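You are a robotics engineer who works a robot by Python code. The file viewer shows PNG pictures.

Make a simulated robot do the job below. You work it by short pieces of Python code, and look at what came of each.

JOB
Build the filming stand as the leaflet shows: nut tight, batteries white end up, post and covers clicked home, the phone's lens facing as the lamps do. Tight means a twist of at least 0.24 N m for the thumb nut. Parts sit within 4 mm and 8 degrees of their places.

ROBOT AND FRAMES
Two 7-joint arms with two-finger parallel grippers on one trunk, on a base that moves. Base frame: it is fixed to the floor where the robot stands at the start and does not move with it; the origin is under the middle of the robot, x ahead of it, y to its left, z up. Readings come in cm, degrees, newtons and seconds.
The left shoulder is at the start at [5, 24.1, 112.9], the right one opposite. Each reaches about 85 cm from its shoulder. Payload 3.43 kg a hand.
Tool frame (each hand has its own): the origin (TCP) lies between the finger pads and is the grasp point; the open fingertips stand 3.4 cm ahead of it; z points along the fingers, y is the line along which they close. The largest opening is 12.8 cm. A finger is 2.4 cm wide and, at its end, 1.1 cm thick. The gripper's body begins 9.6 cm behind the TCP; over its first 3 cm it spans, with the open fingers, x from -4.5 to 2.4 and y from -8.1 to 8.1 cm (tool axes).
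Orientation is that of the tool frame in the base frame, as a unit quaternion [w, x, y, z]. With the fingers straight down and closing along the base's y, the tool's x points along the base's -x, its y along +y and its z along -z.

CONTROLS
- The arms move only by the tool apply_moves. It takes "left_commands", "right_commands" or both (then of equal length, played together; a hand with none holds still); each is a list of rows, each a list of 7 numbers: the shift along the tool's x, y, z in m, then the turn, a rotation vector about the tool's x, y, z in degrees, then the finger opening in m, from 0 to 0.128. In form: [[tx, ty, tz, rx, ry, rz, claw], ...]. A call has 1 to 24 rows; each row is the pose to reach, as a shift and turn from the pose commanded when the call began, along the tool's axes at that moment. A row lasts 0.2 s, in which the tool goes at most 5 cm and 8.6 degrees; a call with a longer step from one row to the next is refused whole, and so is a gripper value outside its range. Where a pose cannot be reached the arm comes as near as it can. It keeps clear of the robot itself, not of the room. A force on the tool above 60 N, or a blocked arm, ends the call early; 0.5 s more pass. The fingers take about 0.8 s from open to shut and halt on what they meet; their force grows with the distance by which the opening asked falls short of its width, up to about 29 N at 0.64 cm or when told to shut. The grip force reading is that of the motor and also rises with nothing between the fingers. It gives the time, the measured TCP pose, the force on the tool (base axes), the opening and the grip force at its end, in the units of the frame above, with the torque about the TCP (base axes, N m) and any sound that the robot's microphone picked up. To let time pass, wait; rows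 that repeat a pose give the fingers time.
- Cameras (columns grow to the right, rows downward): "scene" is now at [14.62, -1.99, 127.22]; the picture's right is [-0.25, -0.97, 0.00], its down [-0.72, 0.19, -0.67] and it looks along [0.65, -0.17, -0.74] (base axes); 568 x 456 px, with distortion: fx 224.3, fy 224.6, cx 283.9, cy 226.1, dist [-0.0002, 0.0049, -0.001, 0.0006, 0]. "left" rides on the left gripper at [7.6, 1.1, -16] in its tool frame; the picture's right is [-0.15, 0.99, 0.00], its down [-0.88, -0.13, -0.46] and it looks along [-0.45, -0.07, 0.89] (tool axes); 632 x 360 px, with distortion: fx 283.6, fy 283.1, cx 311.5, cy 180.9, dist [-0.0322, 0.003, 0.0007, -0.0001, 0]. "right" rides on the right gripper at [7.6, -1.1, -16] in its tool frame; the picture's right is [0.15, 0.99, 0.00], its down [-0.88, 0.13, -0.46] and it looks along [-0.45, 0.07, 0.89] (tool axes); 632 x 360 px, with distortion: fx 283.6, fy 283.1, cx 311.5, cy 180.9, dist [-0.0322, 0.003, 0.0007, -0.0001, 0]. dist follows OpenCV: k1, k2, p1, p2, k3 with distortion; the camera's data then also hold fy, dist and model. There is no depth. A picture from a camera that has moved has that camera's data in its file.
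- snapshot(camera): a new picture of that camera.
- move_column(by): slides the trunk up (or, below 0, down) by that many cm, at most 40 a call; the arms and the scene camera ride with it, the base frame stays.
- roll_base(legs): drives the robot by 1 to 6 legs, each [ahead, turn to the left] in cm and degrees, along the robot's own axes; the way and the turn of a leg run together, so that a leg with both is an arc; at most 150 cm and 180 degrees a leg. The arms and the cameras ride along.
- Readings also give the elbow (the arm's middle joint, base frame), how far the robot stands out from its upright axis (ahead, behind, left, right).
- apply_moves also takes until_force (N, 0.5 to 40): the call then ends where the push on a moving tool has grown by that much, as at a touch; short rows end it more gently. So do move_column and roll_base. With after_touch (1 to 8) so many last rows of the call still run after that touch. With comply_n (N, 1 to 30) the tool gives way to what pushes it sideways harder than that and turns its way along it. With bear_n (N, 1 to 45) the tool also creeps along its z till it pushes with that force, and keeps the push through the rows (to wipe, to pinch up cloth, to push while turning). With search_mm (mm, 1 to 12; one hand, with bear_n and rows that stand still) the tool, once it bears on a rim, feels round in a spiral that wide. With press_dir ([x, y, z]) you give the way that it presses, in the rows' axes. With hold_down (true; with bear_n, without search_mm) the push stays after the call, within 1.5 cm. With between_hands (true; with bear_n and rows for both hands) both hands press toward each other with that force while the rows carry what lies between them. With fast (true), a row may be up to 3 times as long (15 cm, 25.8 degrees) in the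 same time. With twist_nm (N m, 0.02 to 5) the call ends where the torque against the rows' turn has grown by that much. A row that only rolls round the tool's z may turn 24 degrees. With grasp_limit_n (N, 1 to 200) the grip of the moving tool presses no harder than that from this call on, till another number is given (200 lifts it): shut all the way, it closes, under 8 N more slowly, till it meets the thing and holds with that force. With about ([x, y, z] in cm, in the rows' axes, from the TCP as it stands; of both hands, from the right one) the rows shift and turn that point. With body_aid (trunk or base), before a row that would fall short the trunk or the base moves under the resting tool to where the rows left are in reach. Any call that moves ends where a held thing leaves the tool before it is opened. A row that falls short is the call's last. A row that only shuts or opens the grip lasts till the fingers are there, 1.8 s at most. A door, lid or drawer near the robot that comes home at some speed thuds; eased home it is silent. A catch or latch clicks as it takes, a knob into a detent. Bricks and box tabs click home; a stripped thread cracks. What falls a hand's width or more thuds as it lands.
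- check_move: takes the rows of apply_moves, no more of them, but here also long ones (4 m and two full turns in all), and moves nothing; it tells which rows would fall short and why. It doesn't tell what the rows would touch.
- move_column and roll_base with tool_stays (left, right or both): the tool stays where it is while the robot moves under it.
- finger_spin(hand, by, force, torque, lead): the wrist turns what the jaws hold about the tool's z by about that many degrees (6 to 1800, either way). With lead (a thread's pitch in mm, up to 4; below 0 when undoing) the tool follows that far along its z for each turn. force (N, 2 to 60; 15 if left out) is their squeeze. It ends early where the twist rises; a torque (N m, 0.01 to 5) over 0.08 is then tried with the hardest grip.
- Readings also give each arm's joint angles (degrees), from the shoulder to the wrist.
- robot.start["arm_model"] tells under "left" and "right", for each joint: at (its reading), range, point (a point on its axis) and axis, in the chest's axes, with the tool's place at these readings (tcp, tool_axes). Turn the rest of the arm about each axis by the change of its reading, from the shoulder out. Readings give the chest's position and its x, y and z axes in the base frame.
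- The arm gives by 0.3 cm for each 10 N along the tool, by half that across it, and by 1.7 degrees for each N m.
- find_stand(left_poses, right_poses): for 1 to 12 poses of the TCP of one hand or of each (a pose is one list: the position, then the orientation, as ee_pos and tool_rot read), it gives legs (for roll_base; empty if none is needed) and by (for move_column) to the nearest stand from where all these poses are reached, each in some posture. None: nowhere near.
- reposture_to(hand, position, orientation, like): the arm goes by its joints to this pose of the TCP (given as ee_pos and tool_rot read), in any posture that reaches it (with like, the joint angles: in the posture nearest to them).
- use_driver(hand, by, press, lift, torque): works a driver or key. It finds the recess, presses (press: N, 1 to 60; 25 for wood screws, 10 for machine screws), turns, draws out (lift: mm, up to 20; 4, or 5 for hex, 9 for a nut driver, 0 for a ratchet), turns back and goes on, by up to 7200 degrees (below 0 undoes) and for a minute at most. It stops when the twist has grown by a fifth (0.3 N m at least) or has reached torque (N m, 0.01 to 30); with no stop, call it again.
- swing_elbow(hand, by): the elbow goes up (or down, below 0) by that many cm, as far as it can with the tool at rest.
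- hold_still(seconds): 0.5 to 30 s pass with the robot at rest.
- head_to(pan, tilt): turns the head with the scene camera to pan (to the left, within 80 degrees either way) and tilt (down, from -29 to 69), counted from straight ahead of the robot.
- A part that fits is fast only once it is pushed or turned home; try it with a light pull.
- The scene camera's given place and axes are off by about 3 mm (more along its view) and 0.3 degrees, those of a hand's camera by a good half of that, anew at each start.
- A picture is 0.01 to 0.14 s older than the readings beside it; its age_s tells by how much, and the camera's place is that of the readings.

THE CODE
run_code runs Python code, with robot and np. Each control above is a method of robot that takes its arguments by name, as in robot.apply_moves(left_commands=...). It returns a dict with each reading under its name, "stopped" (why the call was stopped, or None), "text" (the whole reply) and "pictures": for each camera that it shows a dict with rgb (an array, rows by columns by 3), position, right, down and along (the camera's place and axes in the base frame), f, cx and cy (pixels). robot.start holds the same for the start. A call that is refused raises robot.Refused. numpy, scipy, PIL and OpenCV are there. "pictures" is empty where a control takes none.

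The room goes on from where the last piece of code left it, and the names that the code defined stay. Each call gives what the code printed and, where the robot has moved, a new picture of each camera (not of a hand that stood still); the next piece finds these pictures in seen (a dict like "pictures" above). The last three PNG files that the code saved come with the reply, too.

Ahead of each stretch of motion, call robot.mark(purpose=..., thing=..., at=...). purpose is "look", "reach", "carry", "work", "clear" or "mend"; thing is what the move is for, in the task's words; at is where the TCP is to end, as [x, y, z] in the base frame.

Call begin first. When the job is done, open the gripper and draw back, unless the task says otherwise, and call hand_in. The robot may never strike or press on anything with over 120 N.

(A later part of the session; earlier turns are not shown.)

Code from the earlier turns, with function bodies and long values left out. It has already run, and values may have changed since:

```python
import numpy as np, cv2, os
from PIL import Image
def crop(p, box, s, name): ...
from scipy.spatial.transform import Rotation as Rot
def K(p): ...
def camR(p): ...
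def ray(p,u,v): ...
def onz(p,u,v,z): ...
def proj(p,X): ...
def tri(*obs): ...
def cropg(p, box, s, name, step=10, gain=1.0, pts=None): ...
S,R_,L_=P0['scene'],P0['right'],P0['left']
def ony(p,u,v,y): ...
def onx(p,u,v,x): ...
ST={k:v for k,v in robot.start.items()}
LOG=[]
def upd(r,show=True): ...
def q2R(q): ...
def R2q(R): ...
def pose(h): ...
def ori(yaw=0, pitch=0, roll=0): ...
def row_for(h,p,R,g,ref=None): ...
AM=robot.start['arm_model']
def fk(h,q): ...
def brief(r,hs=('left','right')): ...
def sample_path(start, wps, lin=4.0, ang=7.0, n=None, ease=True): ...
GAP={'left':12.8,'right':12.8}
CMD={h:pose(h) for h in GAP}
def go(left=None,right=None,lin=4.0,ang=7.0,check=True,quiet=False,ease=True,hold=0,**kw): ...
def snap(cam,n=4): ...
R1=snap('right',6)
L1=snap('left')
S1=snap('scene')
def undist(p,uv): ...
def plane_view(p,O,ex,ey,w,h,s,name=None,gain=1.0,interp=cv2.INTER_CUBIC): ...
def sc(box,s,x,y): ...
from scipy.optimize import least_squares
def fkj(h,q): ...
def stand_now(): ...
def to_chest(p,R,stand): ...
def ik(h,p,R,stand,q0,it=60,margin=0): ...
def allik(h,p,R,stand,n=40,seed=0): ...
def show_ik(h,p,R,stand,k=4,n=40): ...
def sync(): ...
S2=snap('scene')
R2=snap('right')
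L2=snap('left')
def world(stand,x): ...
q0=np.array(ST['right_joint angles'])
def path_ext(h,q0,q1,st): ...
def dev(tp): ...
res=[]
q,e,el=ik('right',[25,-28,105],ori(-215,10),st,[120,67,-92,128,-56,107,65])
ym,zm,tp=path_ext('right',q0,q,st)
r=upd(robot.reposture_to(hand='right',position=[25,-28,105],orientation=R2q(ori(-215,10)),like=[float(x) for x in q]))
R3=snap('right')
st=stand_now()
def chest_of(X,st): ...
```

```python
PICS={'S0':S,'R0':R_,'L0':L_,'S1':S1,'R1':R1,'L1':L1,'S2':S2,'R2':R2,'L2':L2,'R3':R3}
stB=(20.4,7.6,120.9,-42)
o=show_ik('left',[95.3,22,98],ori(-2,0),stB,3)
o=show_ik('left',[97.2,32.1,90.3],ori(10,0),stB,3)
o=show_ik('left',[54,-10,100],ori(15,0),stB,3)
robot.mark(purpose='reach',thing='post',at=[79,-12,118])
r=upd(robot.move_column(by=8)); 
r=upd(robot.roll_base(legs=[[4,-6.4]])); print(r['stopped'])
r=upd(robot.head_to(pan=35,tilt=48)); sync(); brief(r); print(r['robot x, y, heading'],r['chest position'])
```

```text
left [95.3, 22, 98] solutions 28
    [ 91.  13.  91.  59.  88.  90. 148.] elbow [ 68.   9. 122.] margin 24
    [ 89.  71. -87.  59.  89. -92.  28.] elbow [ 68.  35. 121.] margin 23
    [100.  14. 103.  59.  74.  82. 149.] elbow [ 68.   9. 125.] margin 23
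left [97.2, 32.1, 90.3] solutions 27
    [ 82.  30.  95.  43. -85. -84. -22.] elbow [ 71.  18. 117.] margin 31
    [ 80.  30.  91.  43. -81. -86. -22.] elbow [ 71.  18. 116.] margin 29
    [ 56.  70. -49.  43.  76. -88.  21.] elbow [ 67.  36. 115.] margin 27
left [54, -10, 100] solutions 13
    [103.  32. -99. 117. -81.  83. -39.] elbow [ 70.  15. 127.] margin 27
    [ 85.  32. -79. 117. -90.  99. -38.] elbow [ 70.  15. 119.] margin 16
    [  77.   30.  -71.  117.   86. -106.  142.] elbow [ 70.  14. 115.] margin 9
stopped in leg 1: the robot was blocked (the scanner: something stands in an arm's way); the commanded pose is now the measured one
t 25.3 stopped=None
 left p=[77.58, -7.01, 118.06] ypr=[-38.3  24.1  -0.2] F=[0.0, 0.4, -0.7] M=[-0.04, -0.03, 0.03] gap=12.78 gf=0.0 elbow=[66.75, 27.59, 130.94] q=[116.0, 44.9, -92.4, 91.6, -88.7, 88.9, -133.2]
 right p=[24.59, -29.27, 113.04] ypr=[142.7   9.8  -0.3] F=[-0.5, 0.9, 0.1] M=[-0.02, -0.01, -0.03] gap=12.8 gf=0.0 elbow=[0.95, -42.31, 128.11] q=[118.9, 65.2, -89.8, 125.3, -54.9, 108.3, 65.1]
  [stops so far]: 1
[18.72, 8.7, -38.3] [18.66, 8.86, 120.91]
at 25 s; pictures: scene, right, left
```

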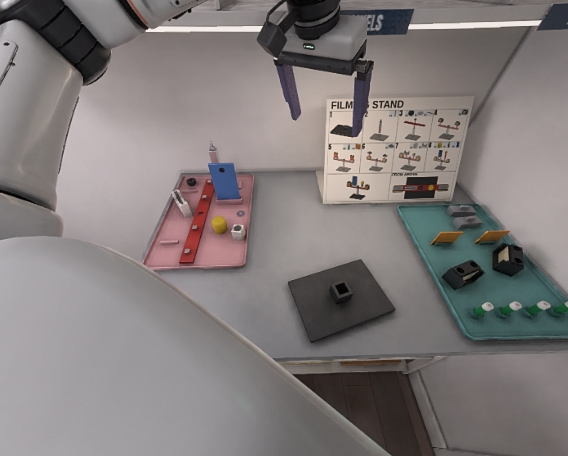

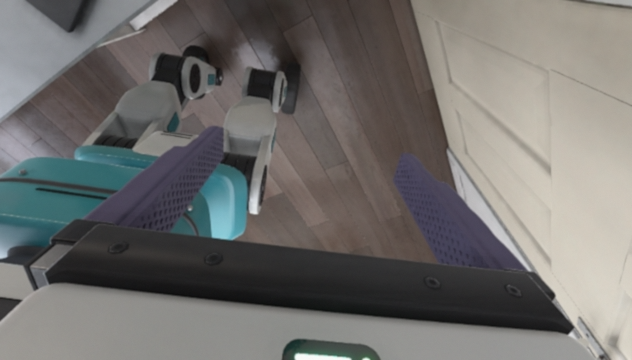

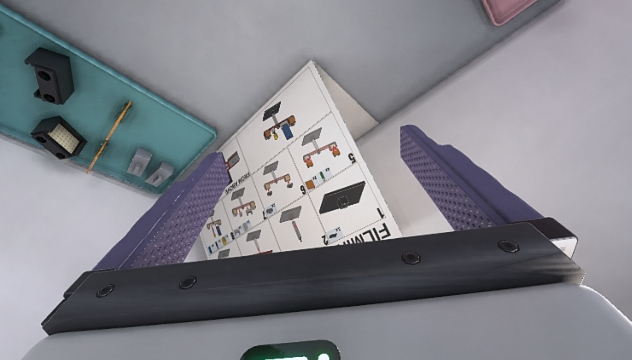

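```python
S3=snap('scene');L3=snap('left');R4=snap('right')
print(LOG[-2]['text'])
robot.mark(purpose='look',thing='shelf over the table',at=[77.6,-7,118])
r=upd(robot.head_to(pan=30,tilt=8)); S4=snap('scene'); sync()
print(S3['position'],S4['position'])
cropg(S4,(0,0,568,456),2,'a.png',gain=1.3,step=20)
```

```text
t: 23.7
left_ee_pos: [77.59, -7.0, 118.05]
left_tool_rot: [0.197, 0.321, 0.924, -0.069]
left_contact_force: [-0.2, -0.4, 0.8]
left_moment: [0.03, -0.07, 0.01]
left_finger_gap: 12.78
left_finger_force: 0.0
left_joint angles: [116.0, 44.9, -92.4, 91.6, -88.7, 88.9, -133.2]
left_elbow: [66.75, 27.59, 130.94]
right_ee_pos: [24.59, -29.27, 113.04]
right_tool_rot: [-0.03, 0.944, -0.319, -0.08]
right_contact_force: [0.4, -1.0, 1.1]
right_moment: [-0.01, 0.03, 0.0]
right_finger_gap: 12.8
right_finger_force: 0.2
right_joint angles: [118.9, 65.2, -89.8, 125.3, -54.9, 108.3, 65.1]
right_elbow: [0.95, -42.31, 128.11]
trunk travel left (down, up): [-38.0, 2.1]
robot x, y, heading: [18.72, 8.7, -38.3]
stands out: [58.5, 28.0, 50.9, 57.5]
chest position: [18.66, 8.86, 120.91]
chest axes: [[0.7837, -0.6211, 0.0], [0.6211, 0.7837, 0.0], [0.0, 0.0, 1.0]]
head pan, tilt: [-14.6, 48.1]
stops so far: 1
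stopped in leg 1: the robot was blocked (the scanner: something stands in an arm's way); the commanded pose is now the measured one
[ 32.06   4.12 135.25] [ 33.36   3.24 141.5 ]
at 27 s; pictures: scene, a.png
```

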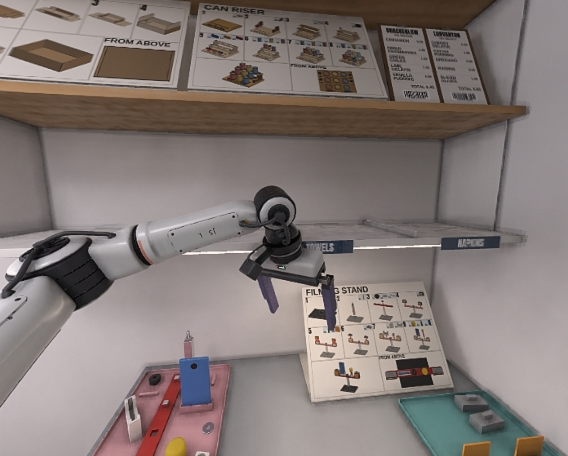

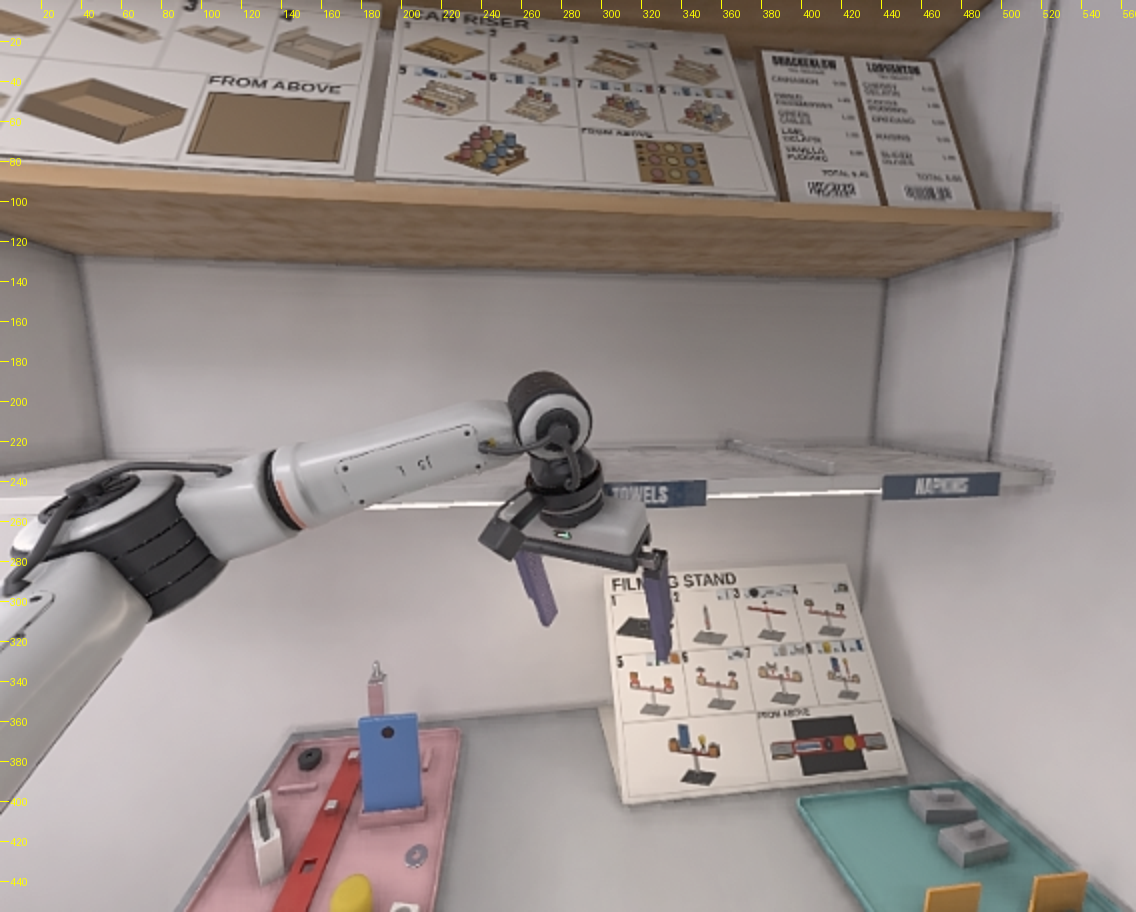

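```python
cropg(S4,(290,210,540,270),5,'a.png',gain=1.0)
cropg(S3,(330,0,568,60),5,'b.png',gain=1.0)
cropg(S4,(110,320,240,456),8,'c.png',gain=1.2)
for y in (-60.5,-62): print('front top',ony(S4,526,235,y),'front bot',ony(S4,526,241,y),'back top',ony(S4,435,220,y),'upper shelf',ony(S4,526,113,y))
print(tri((S3,412,10),(S4,352,240.5)),tri((S3,409,33),(S4,353,251.5)))
print(tri((S3,549,6),(S4,441,238.5)),tri((S3,540,29),(S4,441.5,249.5)))
```

```text
front top [ 76.57 -60.5  132.05] front bot [ 76.4  -60.5  130.65] back top [102.83 -60.5  132.69] upper shelf [ 80.24 -60.5  160.1 ]
front top [ 77.59 -62.   131.82] front bot [ 77.41 -62.   130.4 ] back top [104.46 -62.   132.49] upper shelf [ 81.34 -62.   160.53]
(array([ 79.68, -18.96, 131.4 ]), [0.04, 0.04]) (array([ 80.72, -20.01, 128.56]), [0.13, 0.13])
(array([ 78.87, -40.31, 131.37]), [0.17, 0.17]) (array([ 78.62, -40.8 , 128.78]), [0.06, 0.06])
at 27 s; pictures: a.png, b.png, c.png
```

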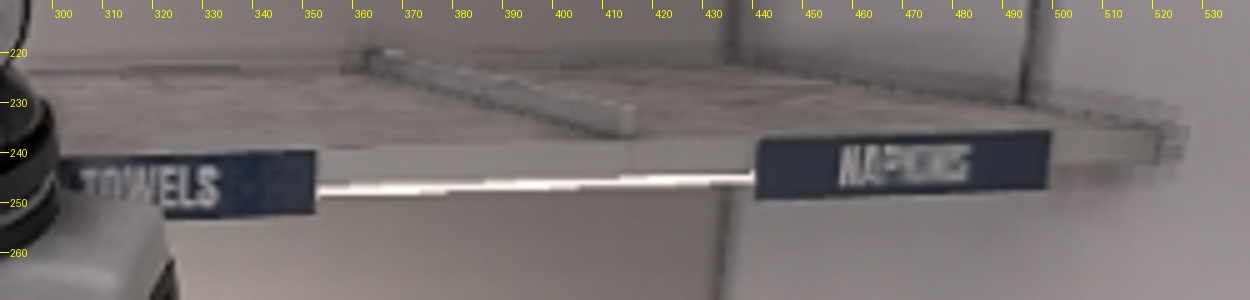

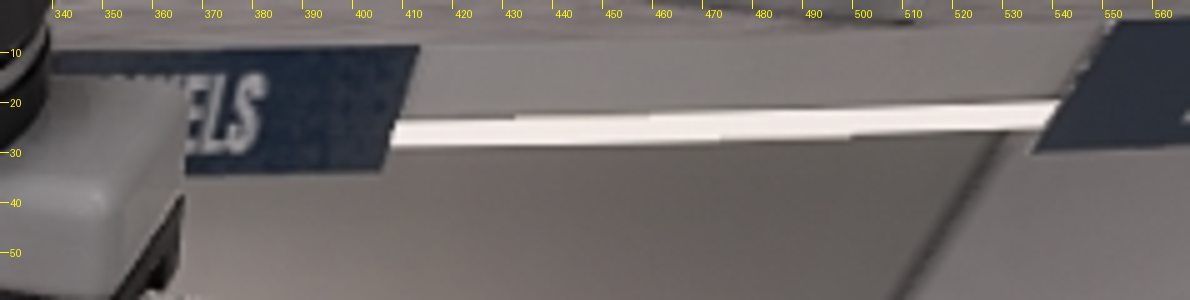

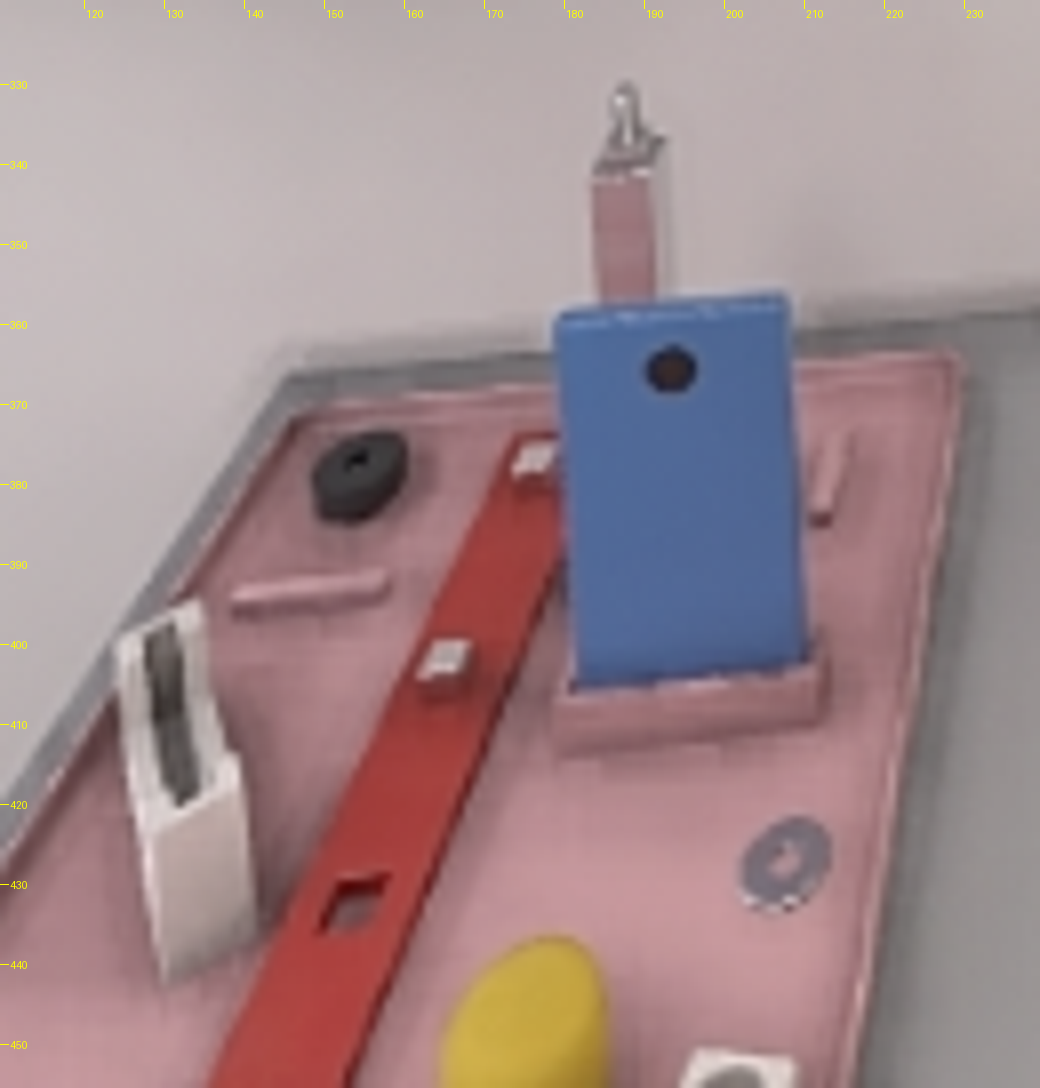

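```python
PICS.update(S3=S3,L3=L3,R4=R4,S4=S4)
st=stand_now()
p,R,pts,_=fkj('left',ST['left_joint angles']); w=world(st,pts[5]); e=world(st,pts[3])
print('wrist',w,proj(S4,[w,w+[0,0,4]]),'elbow',e,proj(S4,[e,e+[0,0,5]]))
def box_dist(x,lo,hi):
    d=np.maximum(np.maximum(np.array(lo)-x,x-np.array(hi)),0); return np.linalg.norm(d,axis=-1)
RM=Rot.from_euler('z',1.7,degrees=True)  # into room-aligned axes
def spheres(h,q,st,gap=12.8):
    p,R,pts,_=fkj(h,q); s=1 if h=='left' else -1
    P=[(pts[3],6.8)]+[(pts[3]+(pts[5]-pts[3])*t,4.8) for t in (.25,.5,.75)]+[(pts[5],4.6),(p+R@[0,0,-16],4.3)]
    for y in (-6,0,6): P.append((p+R@[0,y,-11.3],2.8))
    P+=[(p+R@[-2.5,0,-12],2.6),(p+R@[8,s*1.1,-17],2.8)]
    for y in (-1,1):
        for z in (2.4,-2,-6): P.append((p+R@[0,y*(gap/2+.5),z],1.3))
    return np.array([world(st,x) for x,_ in P]),np.array([r for _,r in P])
def clear(h,q,st,gap):
    X,r=spheres(h,q,st,gap); Y=RM.apply(X)
    out={'shelf':box_dist(Y,[79.7,-70,128.6],[110,60,132])-r,'wall':Y[:,1]+58.5-r,'back':103-Y[:,0]-r}
    nl=np.array([-.876,0,.482]); dl=(X-[85.7,0,86])@nl
    out['leaflet']=np.where((X[:,1]<-11+r)&(X[:,2]<113+r),dl-r,99)
    return {k:(float(v.min()),int(v.argmin())) for k,v in out.items()}
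def sim(h,wps,st=None,q=None,start=None,verbose=True,lin=4,ang=7):
    st=st or stand_now(); q=np.array(ST[h+'_joint angles']) if q is None else q
    if isinstance(wps,tuple): wps=[wps]
    path=sample_path(start or (*CMD[h],GAP[h]),wps,lin,ang); worst={}; emax=0; mm=1e9
    for i,(p,R,g) in enumerate(path):
        q,e,el=ik(h,p,R,st,q,margin=1); emax=max(emax,e)
        m=np.minimum(q-AM[h]['rng'][:,0],AM[h]['rng'][:,1]-q)
        if m.min()<mm: mm=m.min(); mj=int(m.argmin())+1
        for k,(d,j) in clear(h,q,st,g).items():
            if k not in worst or d<worst[k][0]: worst[k]=(round(d,1),'row',i,'part',j)
    if verbose: print(h,'rows',len(path),'err %.2f'%emax,'margin %.0f (j%d)'%(mm,mj),'q',q.round(0),'elbow',el.round(0),'\n   ',{k:v for k,v in worst.items() if v[0]<12})
    return q,path[-1]
print(clear('left',ST['left_joint angles'],st,12.8))
w1=[([74,-5,112],ori(-30,30),12.8),([78,0,107],ori(-5,35),10),([86,6,104],ori(18,35),8)]
q,e_=sim('left',w1)
q,e_=sim('left',[([88,22,106],ori(-2,35),6)],q=q,start=e_)
q,e_=sim('left',[([95.3,22,98.5],ori(-2,35),6)],q=q,start=e_)
q,e_=sim('left',[([95.3,22,102],ori(-2,35),2),([94,6,102],ori(-2,35),2)],q=q,start=e_)
for yw in (15,-75,105): sim('left',[([70,-4,104],ori((yw-2)/2,35),2),([54,-10,103],ori(yw,35),2)],q=q,start=e_)
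```

```text
wrist [ 70.    -1.03 139.6 ] [[276.75 206.39]
 [276.64 181.51]] elbow [ 66.76  27.63 131.08] [[ 70.62 271.81]
 [ 65.61 235.6 ]]
{'shelf': (-0.6851667327572613, 8), 'wall': (46.404978644748695, 11), 'back': (19.07992394579541, 14), 'leaflet': (99.0, 0)}
left rows 11 err 0.00 margin 23 (j6) q [ 106.   53. -107.  100. -116.   92.  -78.] elbow [ 68.  31. 126.] 
    {'shelf': (2.2, 'row', 0, 'part', 8)}
left rows 5 err 0.00 margin 25 (j6) q [ 114.   90. -106.  112. -117.   80. -120.] elbow [ 58.  48. 121.] 
    {'shelf': (2.2, 'row', 4, 'part', 4)}
left rows 4 err 0.00 margin 34 (j3) q [ 106.   81. -113.   94. -118.   61. -121.] elbow [ 62.  44. 122.] 
    {'shelf': (1.9, 'row', 0, 'part', 4), 'back': (5.7, 'row', 3, 'part', 14)}
left rows 7 err 0.02 margin 35 (j3) q [ 105.   57. -111.   88. -115.   70. -106.] elbow [ 67.  33. 125.] 
    {'shelf': (2.2, 'row', 6, 'part', 3), 'back': (5.7, 'row', 0, 'part', 14)}
left rows 13 err 0.00 margin 5 (j6) q [103.   6. -99. 110. -95. 110. -26.] elbow [ 62.   7. 128.] 
    {'shelf': (2.5, 'row', 0, 'part', 4), 'back': (8.6, 'row', 0, 'part', 11)}
left rows 15 err 0.00 margin 5 (j4) q [ 108.   45. -105.  139. -115.   62. -114.] elbow [ 68.  27. 128.] 
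    {'shelf': (2.5, 'row', 0, 'part', 4), 'back': (8.5, 'row', 0, 'part', 14)}
left rows 19 err 0.02 margin 1 (j6) q [ 102.    5. -106.   72.  -57.  111.   29.] elbow [ 62.   6. 127.] 
    {'shelf': (2.6, 'row', 0, 'part', 4), 'back': (8.4, 'row', 0, 'part', 11)}
at 27 s; pictures: none, as the robot has not moved
```

```python
robot.mark(purpose='reach',thing='post',at=[86,6,104])
r=go(left=[([74.5,-5,113],ori(-30,28),12.0),([77,1,107],ori(-5,35),9),([84,9,104],ori(20,35),7)])
r=upd(robot.roll_base(legs=[[2.2,-3.7]])); print(r['stopped'])
r=upd(robot.head_to(pan=38,tilt=45)); sync(); brief(r); print(r['robot x, y, heading'],r['chest position'])
```

```text
t 29.4 stopped=None
 left p=[83.7, 9.06, 104.35] ypr=[19.7 34.8 -0. ] F=[0.3, -0.5, 0.2] M=[0.0, -0.01, 0.02] gap=7.03 gf=0.1 elbow=[66.84, 34.2, 125.08] q=[105.7, 59.0, -105.1, 107.8, -116.4, 95.7, -74.9]
  [left joints allow a turn about the tool's z of]: [100.0, -250.0]
  [stops so far]: 1
None
t 32.1 stopped=None
 left p=[85.35, 3.6, 104.29] ypr=[16.4 35.   0. ] F=[-0.6, 0.6, 0.1] M=[-0.02, 0.01, -0.01] gap=7.03 gf=0.1 elbow=[70.2, 29.48, 125.51] q=[105.7, 58.9, -105.0, 107.6, -116.4, 95.9, -74.6]
 right p=[23.97, -31.02, 112.95] ypr=[138.9   9.9  -0.3] F=[0.1, 1.4, -0.4] M=[-0.01, -0.02, 0.02] gap=12.8 gf=0.0 elbow=[-0.64, -42.59, 128.38] q=[118.7, 65.3, -89.9, 125.5, -55.1, 108.1, 65.0]
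  [stops so far]: 1
[20.35, 7.4, -42.1] [20.45, 7.48, 121.17]
at 32 s; pictures: scene, right, left
```

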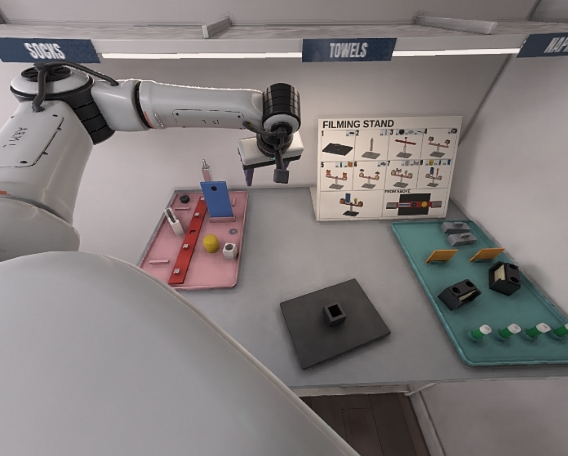

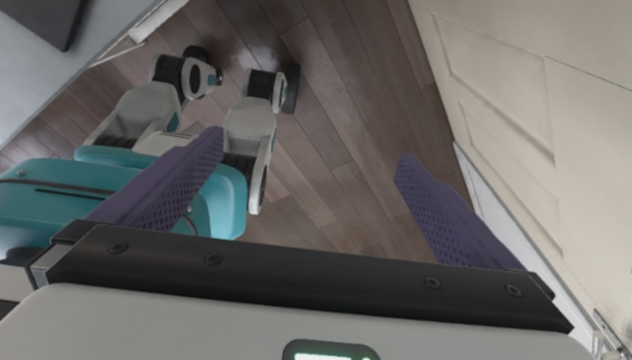

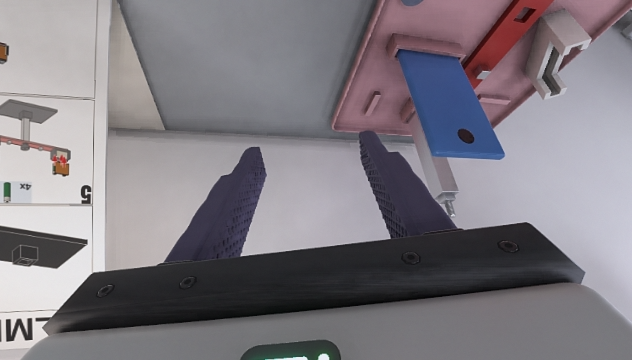

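```python
S5=snap('scene');L5=snap('left'); PICS.update(S5=S5,L5=L5)
cropg(L5,(330,0,600,230),4,'a.png',gain=1.2)
cropg(S5,(135,150,255,295),8,'b.png',gain=1.2)
```

```text
at 32 s; pictures: a.png, b.png
```

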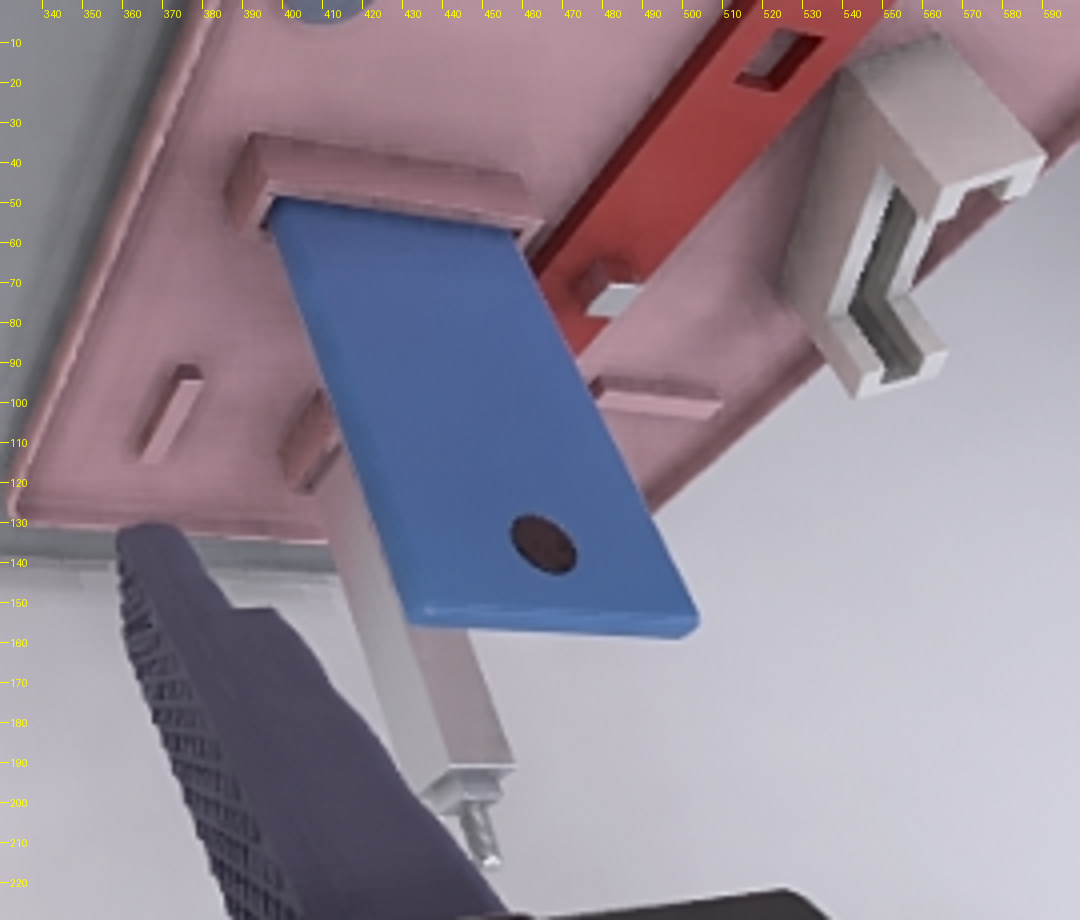

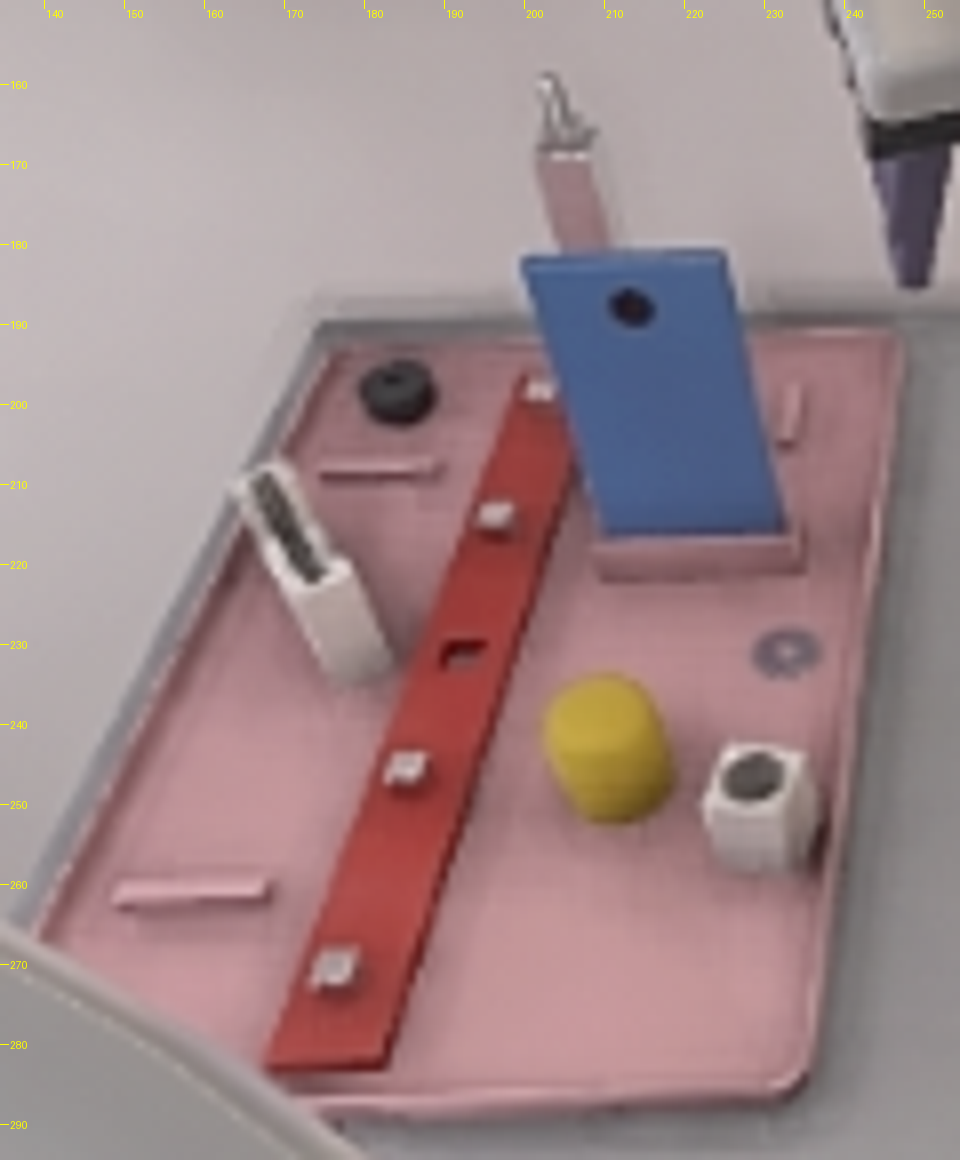

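```python
from scipy.ndimage import map_coordinates, gaussian_filter
from PIL import ImageDraw
for k,p in PICS.items(): p['cam']={'S':'scene','L':'left','R':'right'}[k[0]]; p['name']=k
CORR={c:np.zeros(6) for c in ('scene','left','right')}
def C(p,corr=None):
    c=(corr or CORR)[p['cam']]; q=dict(p); R=camR(p); U,_,Vt=np.linalg.svd(R); R=U@Vt
    q['position']=np.array(p['position'])+R@c[:3]; R2=R@Rot.from_rotvec(np.radians(c[3:])).as_matrix()
    q['right'],q['down'],q['along']=R2.T; return q
def fproj(p,X):
    Xc=(np.asarray(X)-p['position'])@camR(p); z=np.maximum(Xc[:,2],1e-3); x=Xc[:,0]/z; y=Xc[:,1]/z
    k1,k2,p1,p2,k3=p['dist']; r2=x*x+y*y; f=1+k1*r2+k2*r2*r2+k3*r2**3
    return np.c_[p['f']*(x*f+2*p1*x*y+p2*(r2+2*x*x))+p['cx'], p['fy']*(y*f+p1*(r2+2*y*y)+2*p2*x*y)+p['cy']]
def Rz(a): a=np.radians(a); return np.array([[np.cos(a),-np.sin(a),0],[np.sin(a),np.cos(a),0],[0,0,1]])
def seg(a,b,n=8,nrm=None,m=0.15):
    a=np.array(a,float);b=np.array(b,float); t=np.linspace(m,1-m,n)[:,None]; d=(b-a)/np.linalg.norm(b-a)
    N=np.zeros((n,2,3)) if nrm is None else np.tile(np.array(nrm,float),(n,1,1))
    return a+(b-a)*t,np.tile(d,(n,1)),N
def cat(L): return tuple(np.concatenate([l[i] for l in L]) for i in range(3))
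def xf(M,R,t): return M[0]@R.T+np.array(t,float),M[1]@R.T,M[2]@R.T
def rect(w,h,z=0,n=8,c=(0,0),m=.15):
    P=[(c[0]+sx*w/2,c[1]+sy*h/2,z) for sx,sy in ((-1,-1),(1,-1),(1,1),(-1,1))]
    return cat([seg(P[i],P[(i+1)%4],n,m=m) for i in range(4)])
def circ(r,z=0,n=20,c=(0,0)):
    a=np.arange(n)*2*np.pi/n; return np.c_[c[0]+r*np.cos(a),c[1]+r*np.sin(a),np.full(n,z)],np.c_[-np.sin(a),np.cos(a),np.zeros(n)],np.zeros((n,2,3))
def verts(w,h,z0,z1,n=8,c=(0,0)):
    return cat([seg((c[0]+sx*w/2,c[1]+sy*h/2,z0),(c[0]+sx*w/2,c[1]+sy*h/2,z1),n,[(sx,0,0),(0,sy,0)]) for sx in (-1,1) for sy in (-1,1)])
def bottom(w,h,z,n=8,c=(0,0)):
    P=[(c[0]+sx*w/2,c[1]+sy*h/2,z) for sx,sy in ((-1,-1),(1,-1),(1,1),(-1,1))]; Ns=[(0,-1,0),(1,0,0),(0,1,0),(-1,0,0)]
    return cat([seg(P[i],P[(i+1)%4],n,[Ns[i],Ns[i]]) for i in range(4)])
def gmask(p):
    if 'mask' in p: return p['mask']
    a=gaussian_filter(p['rgb'].astype(float),(1,1,0)); r,g,b=a[...,0],a[...,1],a[...,2]
    m=(b>g*1.16)&(r>g*1.0)&(r<b*0.97)
    m=cv2.morphologyEx(m.astype(np.uint8),cv2.MORPH_OPEN,np.ones((3,3),np.uint8))
    if p['cam']!='scene':
        poly=[(40,335),(90,268),(525,220),(550,215),(590,270),(632,320),(632,360),(30,360)] if p['cam']=='left' else [(0,315),(22,262),(78,217),(100,222),(540,268),(580,330),(600,360),(0,360)]
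        cv2.fillPoly(m,[np.array(poly,np.int32)],1)
    m=cv2.dilate(m,np.ones((7,7),np.uint8))
    for poly in p.get('excl',[]): cv2.fillPoly(m,[np.array(poly,np.int32)],1)
    p['mask']=m>0; return p['mask']
def measure(p,M,k,thr=4,usemask=True):
    q=C(p); X,T,N=M; v=q['position']-X; v/=np.linalg.norm(v,axis=1)[:,None]
    vis=(np.abs(N).sum((1,2))==0)|(np.einsum('nij,nj->ni',N,v).max(1)>0.12)
    u=fproj(q,X); t=fproj(q,X+0.01*T)-u; t/=np.linalg.norm(t,axis=1)[:,None]+1e-12; n=np.c_[-t[:,1],t[:,0]]
    H,W=p['rgb'].shape[:2]; vis&=((X-q['position'])@q['along']>2)&(u[:,0]>3)&(u[:,0]<W-4)&(u[:,1]>3)&(u[:,1]<H-4)
    idx=np.where(vis)[0]
    if usemask: idx=idx[~gmask(p)[u[idx,1].round().astype(int),u[idx,0].round().astype(int)]]
    if len(idx)==0: return idx,np.zeros((0,2)),np.zeros((0,2))
    s=np.arange(-k-1,k+1.01,.125); prof=0
    if 'coef' not in p:
        from scipy.ndimage import spline_filter
        p['coef']=[spline_filter(p['rgb'][...,c].astype(float)) for c in range(3)]
    for o in (-.7,0,.7):
        P=u[idx,None,:]+s[None,:,None]*n[idx,None,:]+o*t[idx,None,:]
        prof=prof+np.stack([map_coordinates(p['coef'][c],[P[...,1],P[...,0]],order=3,prefilter=False,mode='nearest') for c in range(3)],-1)/3
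    g=np.linalg.norm(prof[:,8:]-prof[:,:-8],axis=-1)/np.sqrt(3); ss=s[4:-4]
    pk=np.zeros_like(g,bool); pk[:,1:-1]=(g[:,1:-1]>=g[:,:-2])&(g[:,1:-1]>g[:,2:])
    sc_=np.sqrt(g)*np.exp(-.5*(ss/(k*.8))**2)*pk; j=sc_.argmax(1); ok=(g[np.arange(len(j)),j]>thr)&(sc_.max(1)>0)
    return idx[ok],(u[idx]+ss[j][:,None]*n[idx])[ok],n[idx][ok]
def fit(items,x0,prior=None,ks=(3,2,1.2,1),calib=False,pts=(),verbose=True,usemask=True,thr=4):
    # items: (model(x), [pics]); pts: (point(x), pic,u,v); prior: sigmas
    x0=np.array(x0,float); nx=len(x0); sg=np.array(prior if prior is not None else [5]*nx,float); cams=list(CORR)
    csg=np.concatenate([[.25,.25,.35,.25,.25,.25] if c=='scene' else [.15,.15,.2,.15,.15,.15] for c in cams])
    z=np.r_[x0,np.concatenate([CORR[c] for c in cams])] if calib else x0.copy()
    for k in ks:
        obs=[[(p,*measure(p,f(z[:nx]),k,thr,usemask)) for p in ps] for f,ps in items]
        def res(z,split=False):
            corr={c:z[nx+6*i:nx+6*i+6] for i,c in enumerate(cams)} if calib else CORR; out=[]; cache={}; names=[]
            def cc(p):
                if id(p) not in cache: cache[id(p)]=C(p,corr)
                return cache[id(p)]
            for (f,_),ob in zip(items,obs):
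                X=f(z[:nx])[0]
                for p,idx,uv,n in ob:
                    e=((fproj(cc(p),X[idx])-uv)*n).sum(1)/.35; out.append(e*min(1,np.sqrt(25/max(len(e),1))) if not split else e*.35); names.append(p.get('name'))
            for f,p,u,v in pts: out.append((fproj(cc(p),[f(z[:nx])])[0]-[u,v])/(.5 if not split else 1)); names.append('pt'+p.get('name',''))
            if split: return list(zip(names,out))
            out.append((z[:nx]-x0)/sg)
            if calib: out.append(z[nx:]/csg)
            return np.concatenate(out)
        sol=least_squares(res,z,loss='soft_l1',f_scale=1.0,max_nfev=25); z=sol.x
        if calib:
            for i,c in enumerate(cams): CORR[c]=z[nx+6*i:nx+6*i+6].copy()
    sd=np.sqrt(np.diag(np.linalg.inv(sol.jac.T@sol.jac+1e-9*np.eye(len(z)))))
    if verbose:
        print('x ',z[:nx].round(2),'\nsd',sd[:nx].round(2)); print(' '.join('%s:%d/%.2f'%(n,len(e),np.sqrt(np.mean(e**2)) if len(e) else 0) for n,e in res(z,True)))
        if calib:
            for i,c in enumerate(cams): print(c,CORR[c].round(2),sd[nx+6*i:nx+6*i+6].round(2))
    return z[:nx]
def tile(p,X,pad=12,size=480,gain=1.3,dots=True,ctr=None):
    u=fproj(C(p),np.atleast_2d(X)); H,W=p['rgb'].shape[:2]
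    uu=u if ctr is None else fproj(C(p),np.atleast_2d(ctr))
    c=(uu.min(0)+uu.max(0))/2; h=int(min(np.ptp(uu,axis=0).max()/2+pad,220)); x0,y0=int(c[0])-h,int(c[1])-h
    a=(255*(p['rgb']/255.)**(1/gain)).astype(np.uint8); im=Image.fromarray(a).crop((x0,y0,x0+2*h,y0+2*h)).resize((size,size),Image.BICUBIC); s=size/(2*h); d=ImageDraw.Draw(im)
    if dots:
        for x,y in u: x=(x-x0+.5)*s;y=(y-y0+.5)*s; d.ellipse([x-1.2,y-1.2,x+1.2,y+1.2],fill=(0,255,0))
    d.text((3,3),'%s x0=%d y0=%d s=%.2f'%(p.get('name',''),x0,y0,s),fill=(255,255,0)); return im
def sheet(ims,name,cols=3):
    w,h=ims[0].size; cols=min(cols,len(ims)); o=Image.new('RGB',(w*cols,h*((len(ims)+cols-1)//cols)))
    for i,im in enumerate(ims): o.paste(im,((i%cols)*w,(i//cols)*h))
    o.save(name)
def m_plate(x):  # x,y,ztop,yaw,depth,width,zsock,outer,inner
    return xf(cat([rect(x[4],x[5],0,14,m=.06),rect(x[7],x[7],x[6]-x[2],4),rect(x[8],x[8],x[6]-x[2],4,m=.25)]),Rz(x[3]),x[:3])
PV=[PICS[k] for k in ('S0','S1','S2','S3','S5','R0','L0','L1','L2')]
xp=fit([(m_plate,PV)],[53.8,-9.9,87.1,15,14,20,90,3.4,1.9],ks=(3,2))
sheet([tile(p,m_plate(xp)[0],size=400) for p in PV],'a.png')
```

```text
x  [53.85 -9.76 86.96 15.08 13.89 20.25 89.92  2.51  2.26] 
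sd [0.02 0.02 0.03 0.12 0.03 0.04 0.03 0.04 0.03]
S0:72/0.58 S1:87/0.65 S2:88/0.77 S3:88/0.55 S5:88/0.58 R0:48/1.48 L0:45/0.85 L1:38/0.94 L2:8/1.22
at 32 s; pictures: a.png
```

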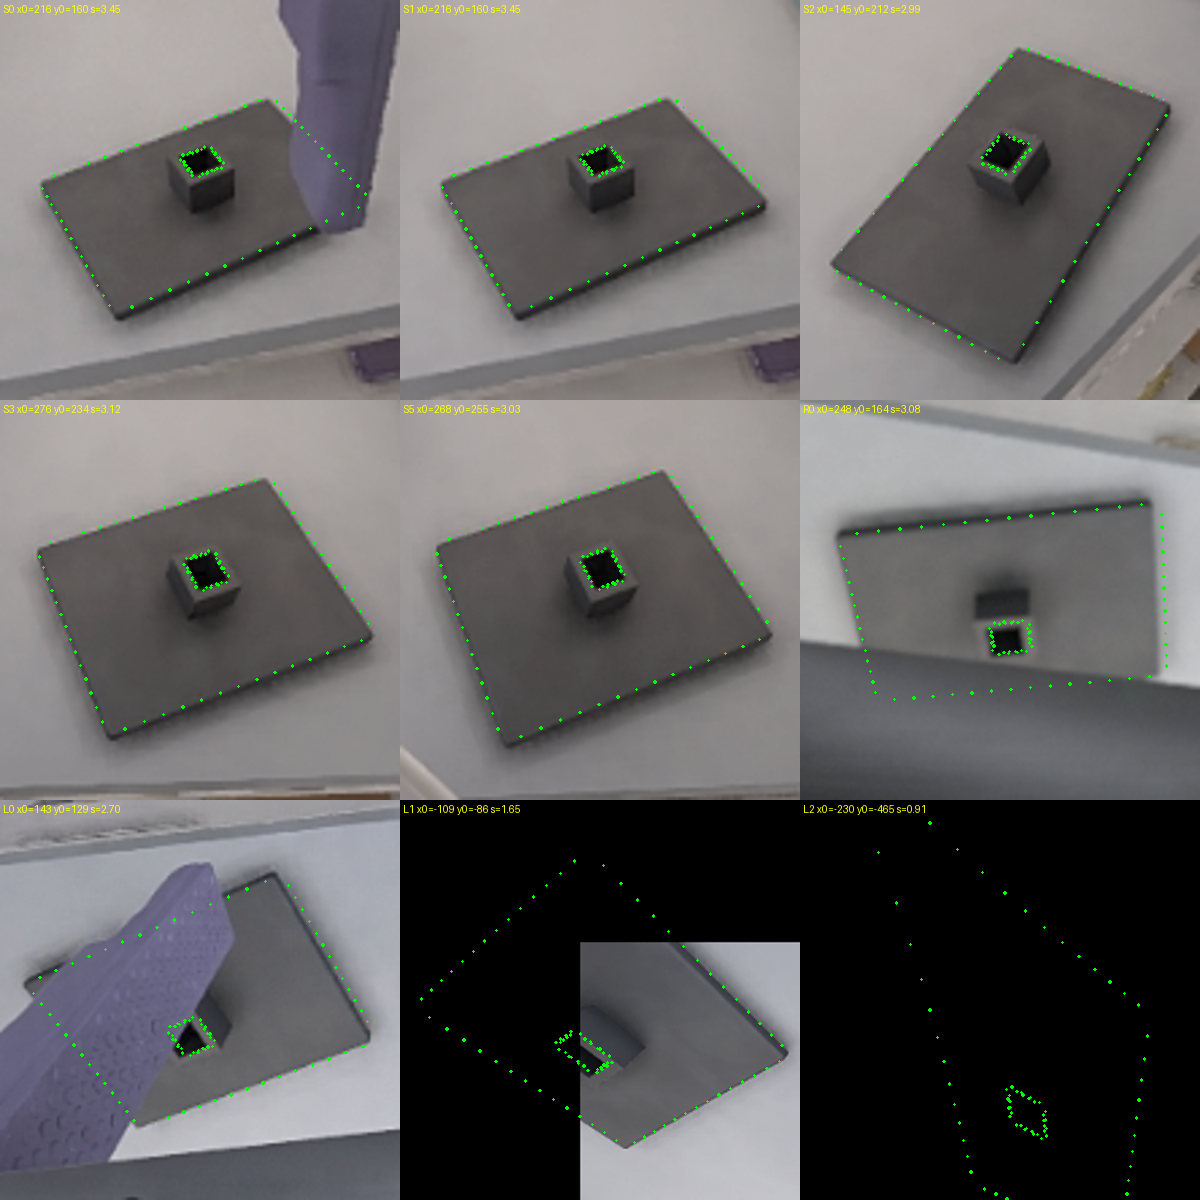

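```python
def boxm(w,h,z0,z1,n=(8,8,4),sil=True,c=(0,0),m=.1,top=True,bot=True):
    k=2 if sil else 1; L=[]
    for sz,z in ((1,z1),(-1,z0)):
        if (sz==1 and not top) or (sz==-1 and not bot): continue
        for s in (-1,1):
            if n[0]: L.append(seg((c[0]-w/2,c[1]+s*h/2,z),(c[0]+w/2,c[1]+s*h/2,z),n[0],[(0,0,sz*k),(0,s*k,0)],m))
            if n[1]: L.append(seg((c[0]+s*w/2,c[1]-h/2,z),(c[0]+s*w/2,c[1]+h/2,z),n[1],[(0,0,sz*k),(s*k,0,0)],m))
    if n[2]:
        for sx in (-1,1):
            for sy in (-1,1): L.append(seg((c[0]+sx*w/2,c[1]+sy*h/2,z0),(c[0]+sx*w/2,c[1]+sy*h/2,z1),n[2],[(sx*k,0,0),(0,sy*k,0)],m))
    return cat(L)
def visible(q,M):
    X,T,N=M; v=q['position']-X; v/=np.linalg.norm(v,axis=1)[:,None]; nn=np.linalg.norm(N[:,0],axis=1); d=np.einsum('nij,nj->ni',N,v)
    return (nn==0)|((nn>0)&(nn<1.5)&(d.max(1)>.1))|((nn>1.5)&(d[:,0]*d[:,1]<0))
def measure(p,M,k,thr=4,usemask=True):
    q=C(p); X,T,N=M; vis=visible(q,M)
    u=fproj(q,X); t=fproj(q,X+0.01*T)-u; t/=np.linalg.norm(t,axis=1)[:,None]+1e-12; n=np.c_[-t[:,1],t[:,0]]
    H,W=p['rgb'].shape[:2]; vis&=((X-q['position'])@q['along']>2)&(u[:,0]>3)&(u[:,0]<W-4)&(u[:,1]>3)&(u[:,1]<H-4)
    idx=np.where(vis)[0]
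    if usemask: idx=idx[~gmask(p)[u[idx,1].round().astype(int),u[idx,0].round().astype(int)]]
    if len(idx)==0: return idx,np.zeros((0,2)),np.zeros((0,2))
    s=np.arange(-k-1,k+1.01,.125); prof=0
    if 'coef' not in p:
        from scipy.ndimage import spline_filter
        p['coef']=[spline_filter(p['rgb'][...,c].astype(float)) for c in range(3)]
    for o in (-.7,0,.7):
        P=u[idx,None,:]+s[None,:,None]*n[idx,None,:]+o*t[idx,None,:]
        prof=prof+np.stack([map_coordinates(p['coef'][c],[P[...,1],P[...,0]],order=3,prefilter=False,mode='nearest') for c in range(3)],-1)/3
    g=np.linalg.norm(prof[:,8:]-prof[:,:-8],axis=-1)/np.sqrt(3); ss=s[4:-4]
    pk=np.zeros_like(g,bool); pk[:,1:-1]=(g[:,1:-1]>=g[:,:-2])&(g[:,1:-1]>g[:,2:])
    sc_=np.sqrt(g)*np.exp(-.5*(ss/(k*.9))**2)*pk; j=sc_.argmax(1); ok=(g[np.arange(len(j)),j]>thr)&(sc_.max(1)>0)
    return idx[ok],(u[idx]+ss[j][:,None]*n[idx])[ok],n[idx][ok]
def tm(p,M,**kw): return tile(p,M[0][visible(C(p),M)],**kw)
def g(*ks): return [PICS[k] for k in ks]
def m_plate(x):  # x,y,ztop,yaw,depth,width,zsock,inner,thick
    return xf(cat([boxm(x[4],x[5],-x[8],0,(12,14,0)),rect(x[7],x[7],x[6]-x[2],4,m=.25)]),Rz(x[3]),x[:3])
def m_bar(x):  # x,y,ztop,yaw,len,width,thick
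    return xf(boxm(x[4],x[5],-x[6],0,(24,5,0),m=.06),Rz(x[3]),x[:3])
def m_phone(x): # x,y,ztop,yaw,thick,width,lens dz,lens r
    c=circ(x[7],0,14); c=xf(c,np.array([[0,0,1],[0,1,0],[-1,0,0.]]),[-x[4]/2,0,-x[6]])
    return xf(cat([boxm(x[4],x[5],-11.5,0,(0,10,14),bot=False,m=.12),c]),Rz(x[3]),x[:3])
def m_post(x): # x,y,ztop,yaw,w
    return xf(cat([boxm(x[4],x[4],-3.2,0,(0,0,7),sil=False,top=False,bot=False),seg((-x[4]/2,-x[4]/2,0),(-x[4]/2,x[4]/2,0),5,m=.2)]),Rz(x[3]),x[:3])
def m_gel(x): # x,y,ztop,yaw,w
    return xf(boxm(.2,x[4],-4.3,0,(0,8,7),bot=False),Rz(x[3]),x[:3])
b5=(330,0);s5=(135,150)
print('post top FL',tri((L5,*sc(b5,4,516,768)),(S5,*sc(s5,8,537,152))),'FR',tri((L5,*sc(b5,4,447,766)),(S5,*sc(s5,8,590,154))),'stud',tri((L5,*sc(b5,4,491,863)),(S5,*sc(s5,8,546,78))))
print('phone TL',tri((L5,*sc(b5,4,698,617)),(S5,*sc(s5,8,521,262))),'TR',tri((L5,*sc(b5,4,425,610)),(S5,*sc(s5,8,722,260))))
cropg(S5,(400,210,568,350),7,'a.png',gain=1.3); cropg(L3,(0,30,200,200),6,'b.png',gain=1.3)
```

```text
post top FL (array([96.41, 23.2 , 99.79]), [0.12, 0.12]) FR (array([96.89, 21.36, 99.42]), [0.19, 0.19]) stud (array([ 97.81,  22.5 , 102.14]), [0.17, 0.17])
phone TL (array([ 88.26,  22.14, 100.13]), [0.02, 0.02]) TR (array([88.34, 15.24, 99.98]), [0.14, 0.14])
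at 32 s; pictures: a.png, b.png
```

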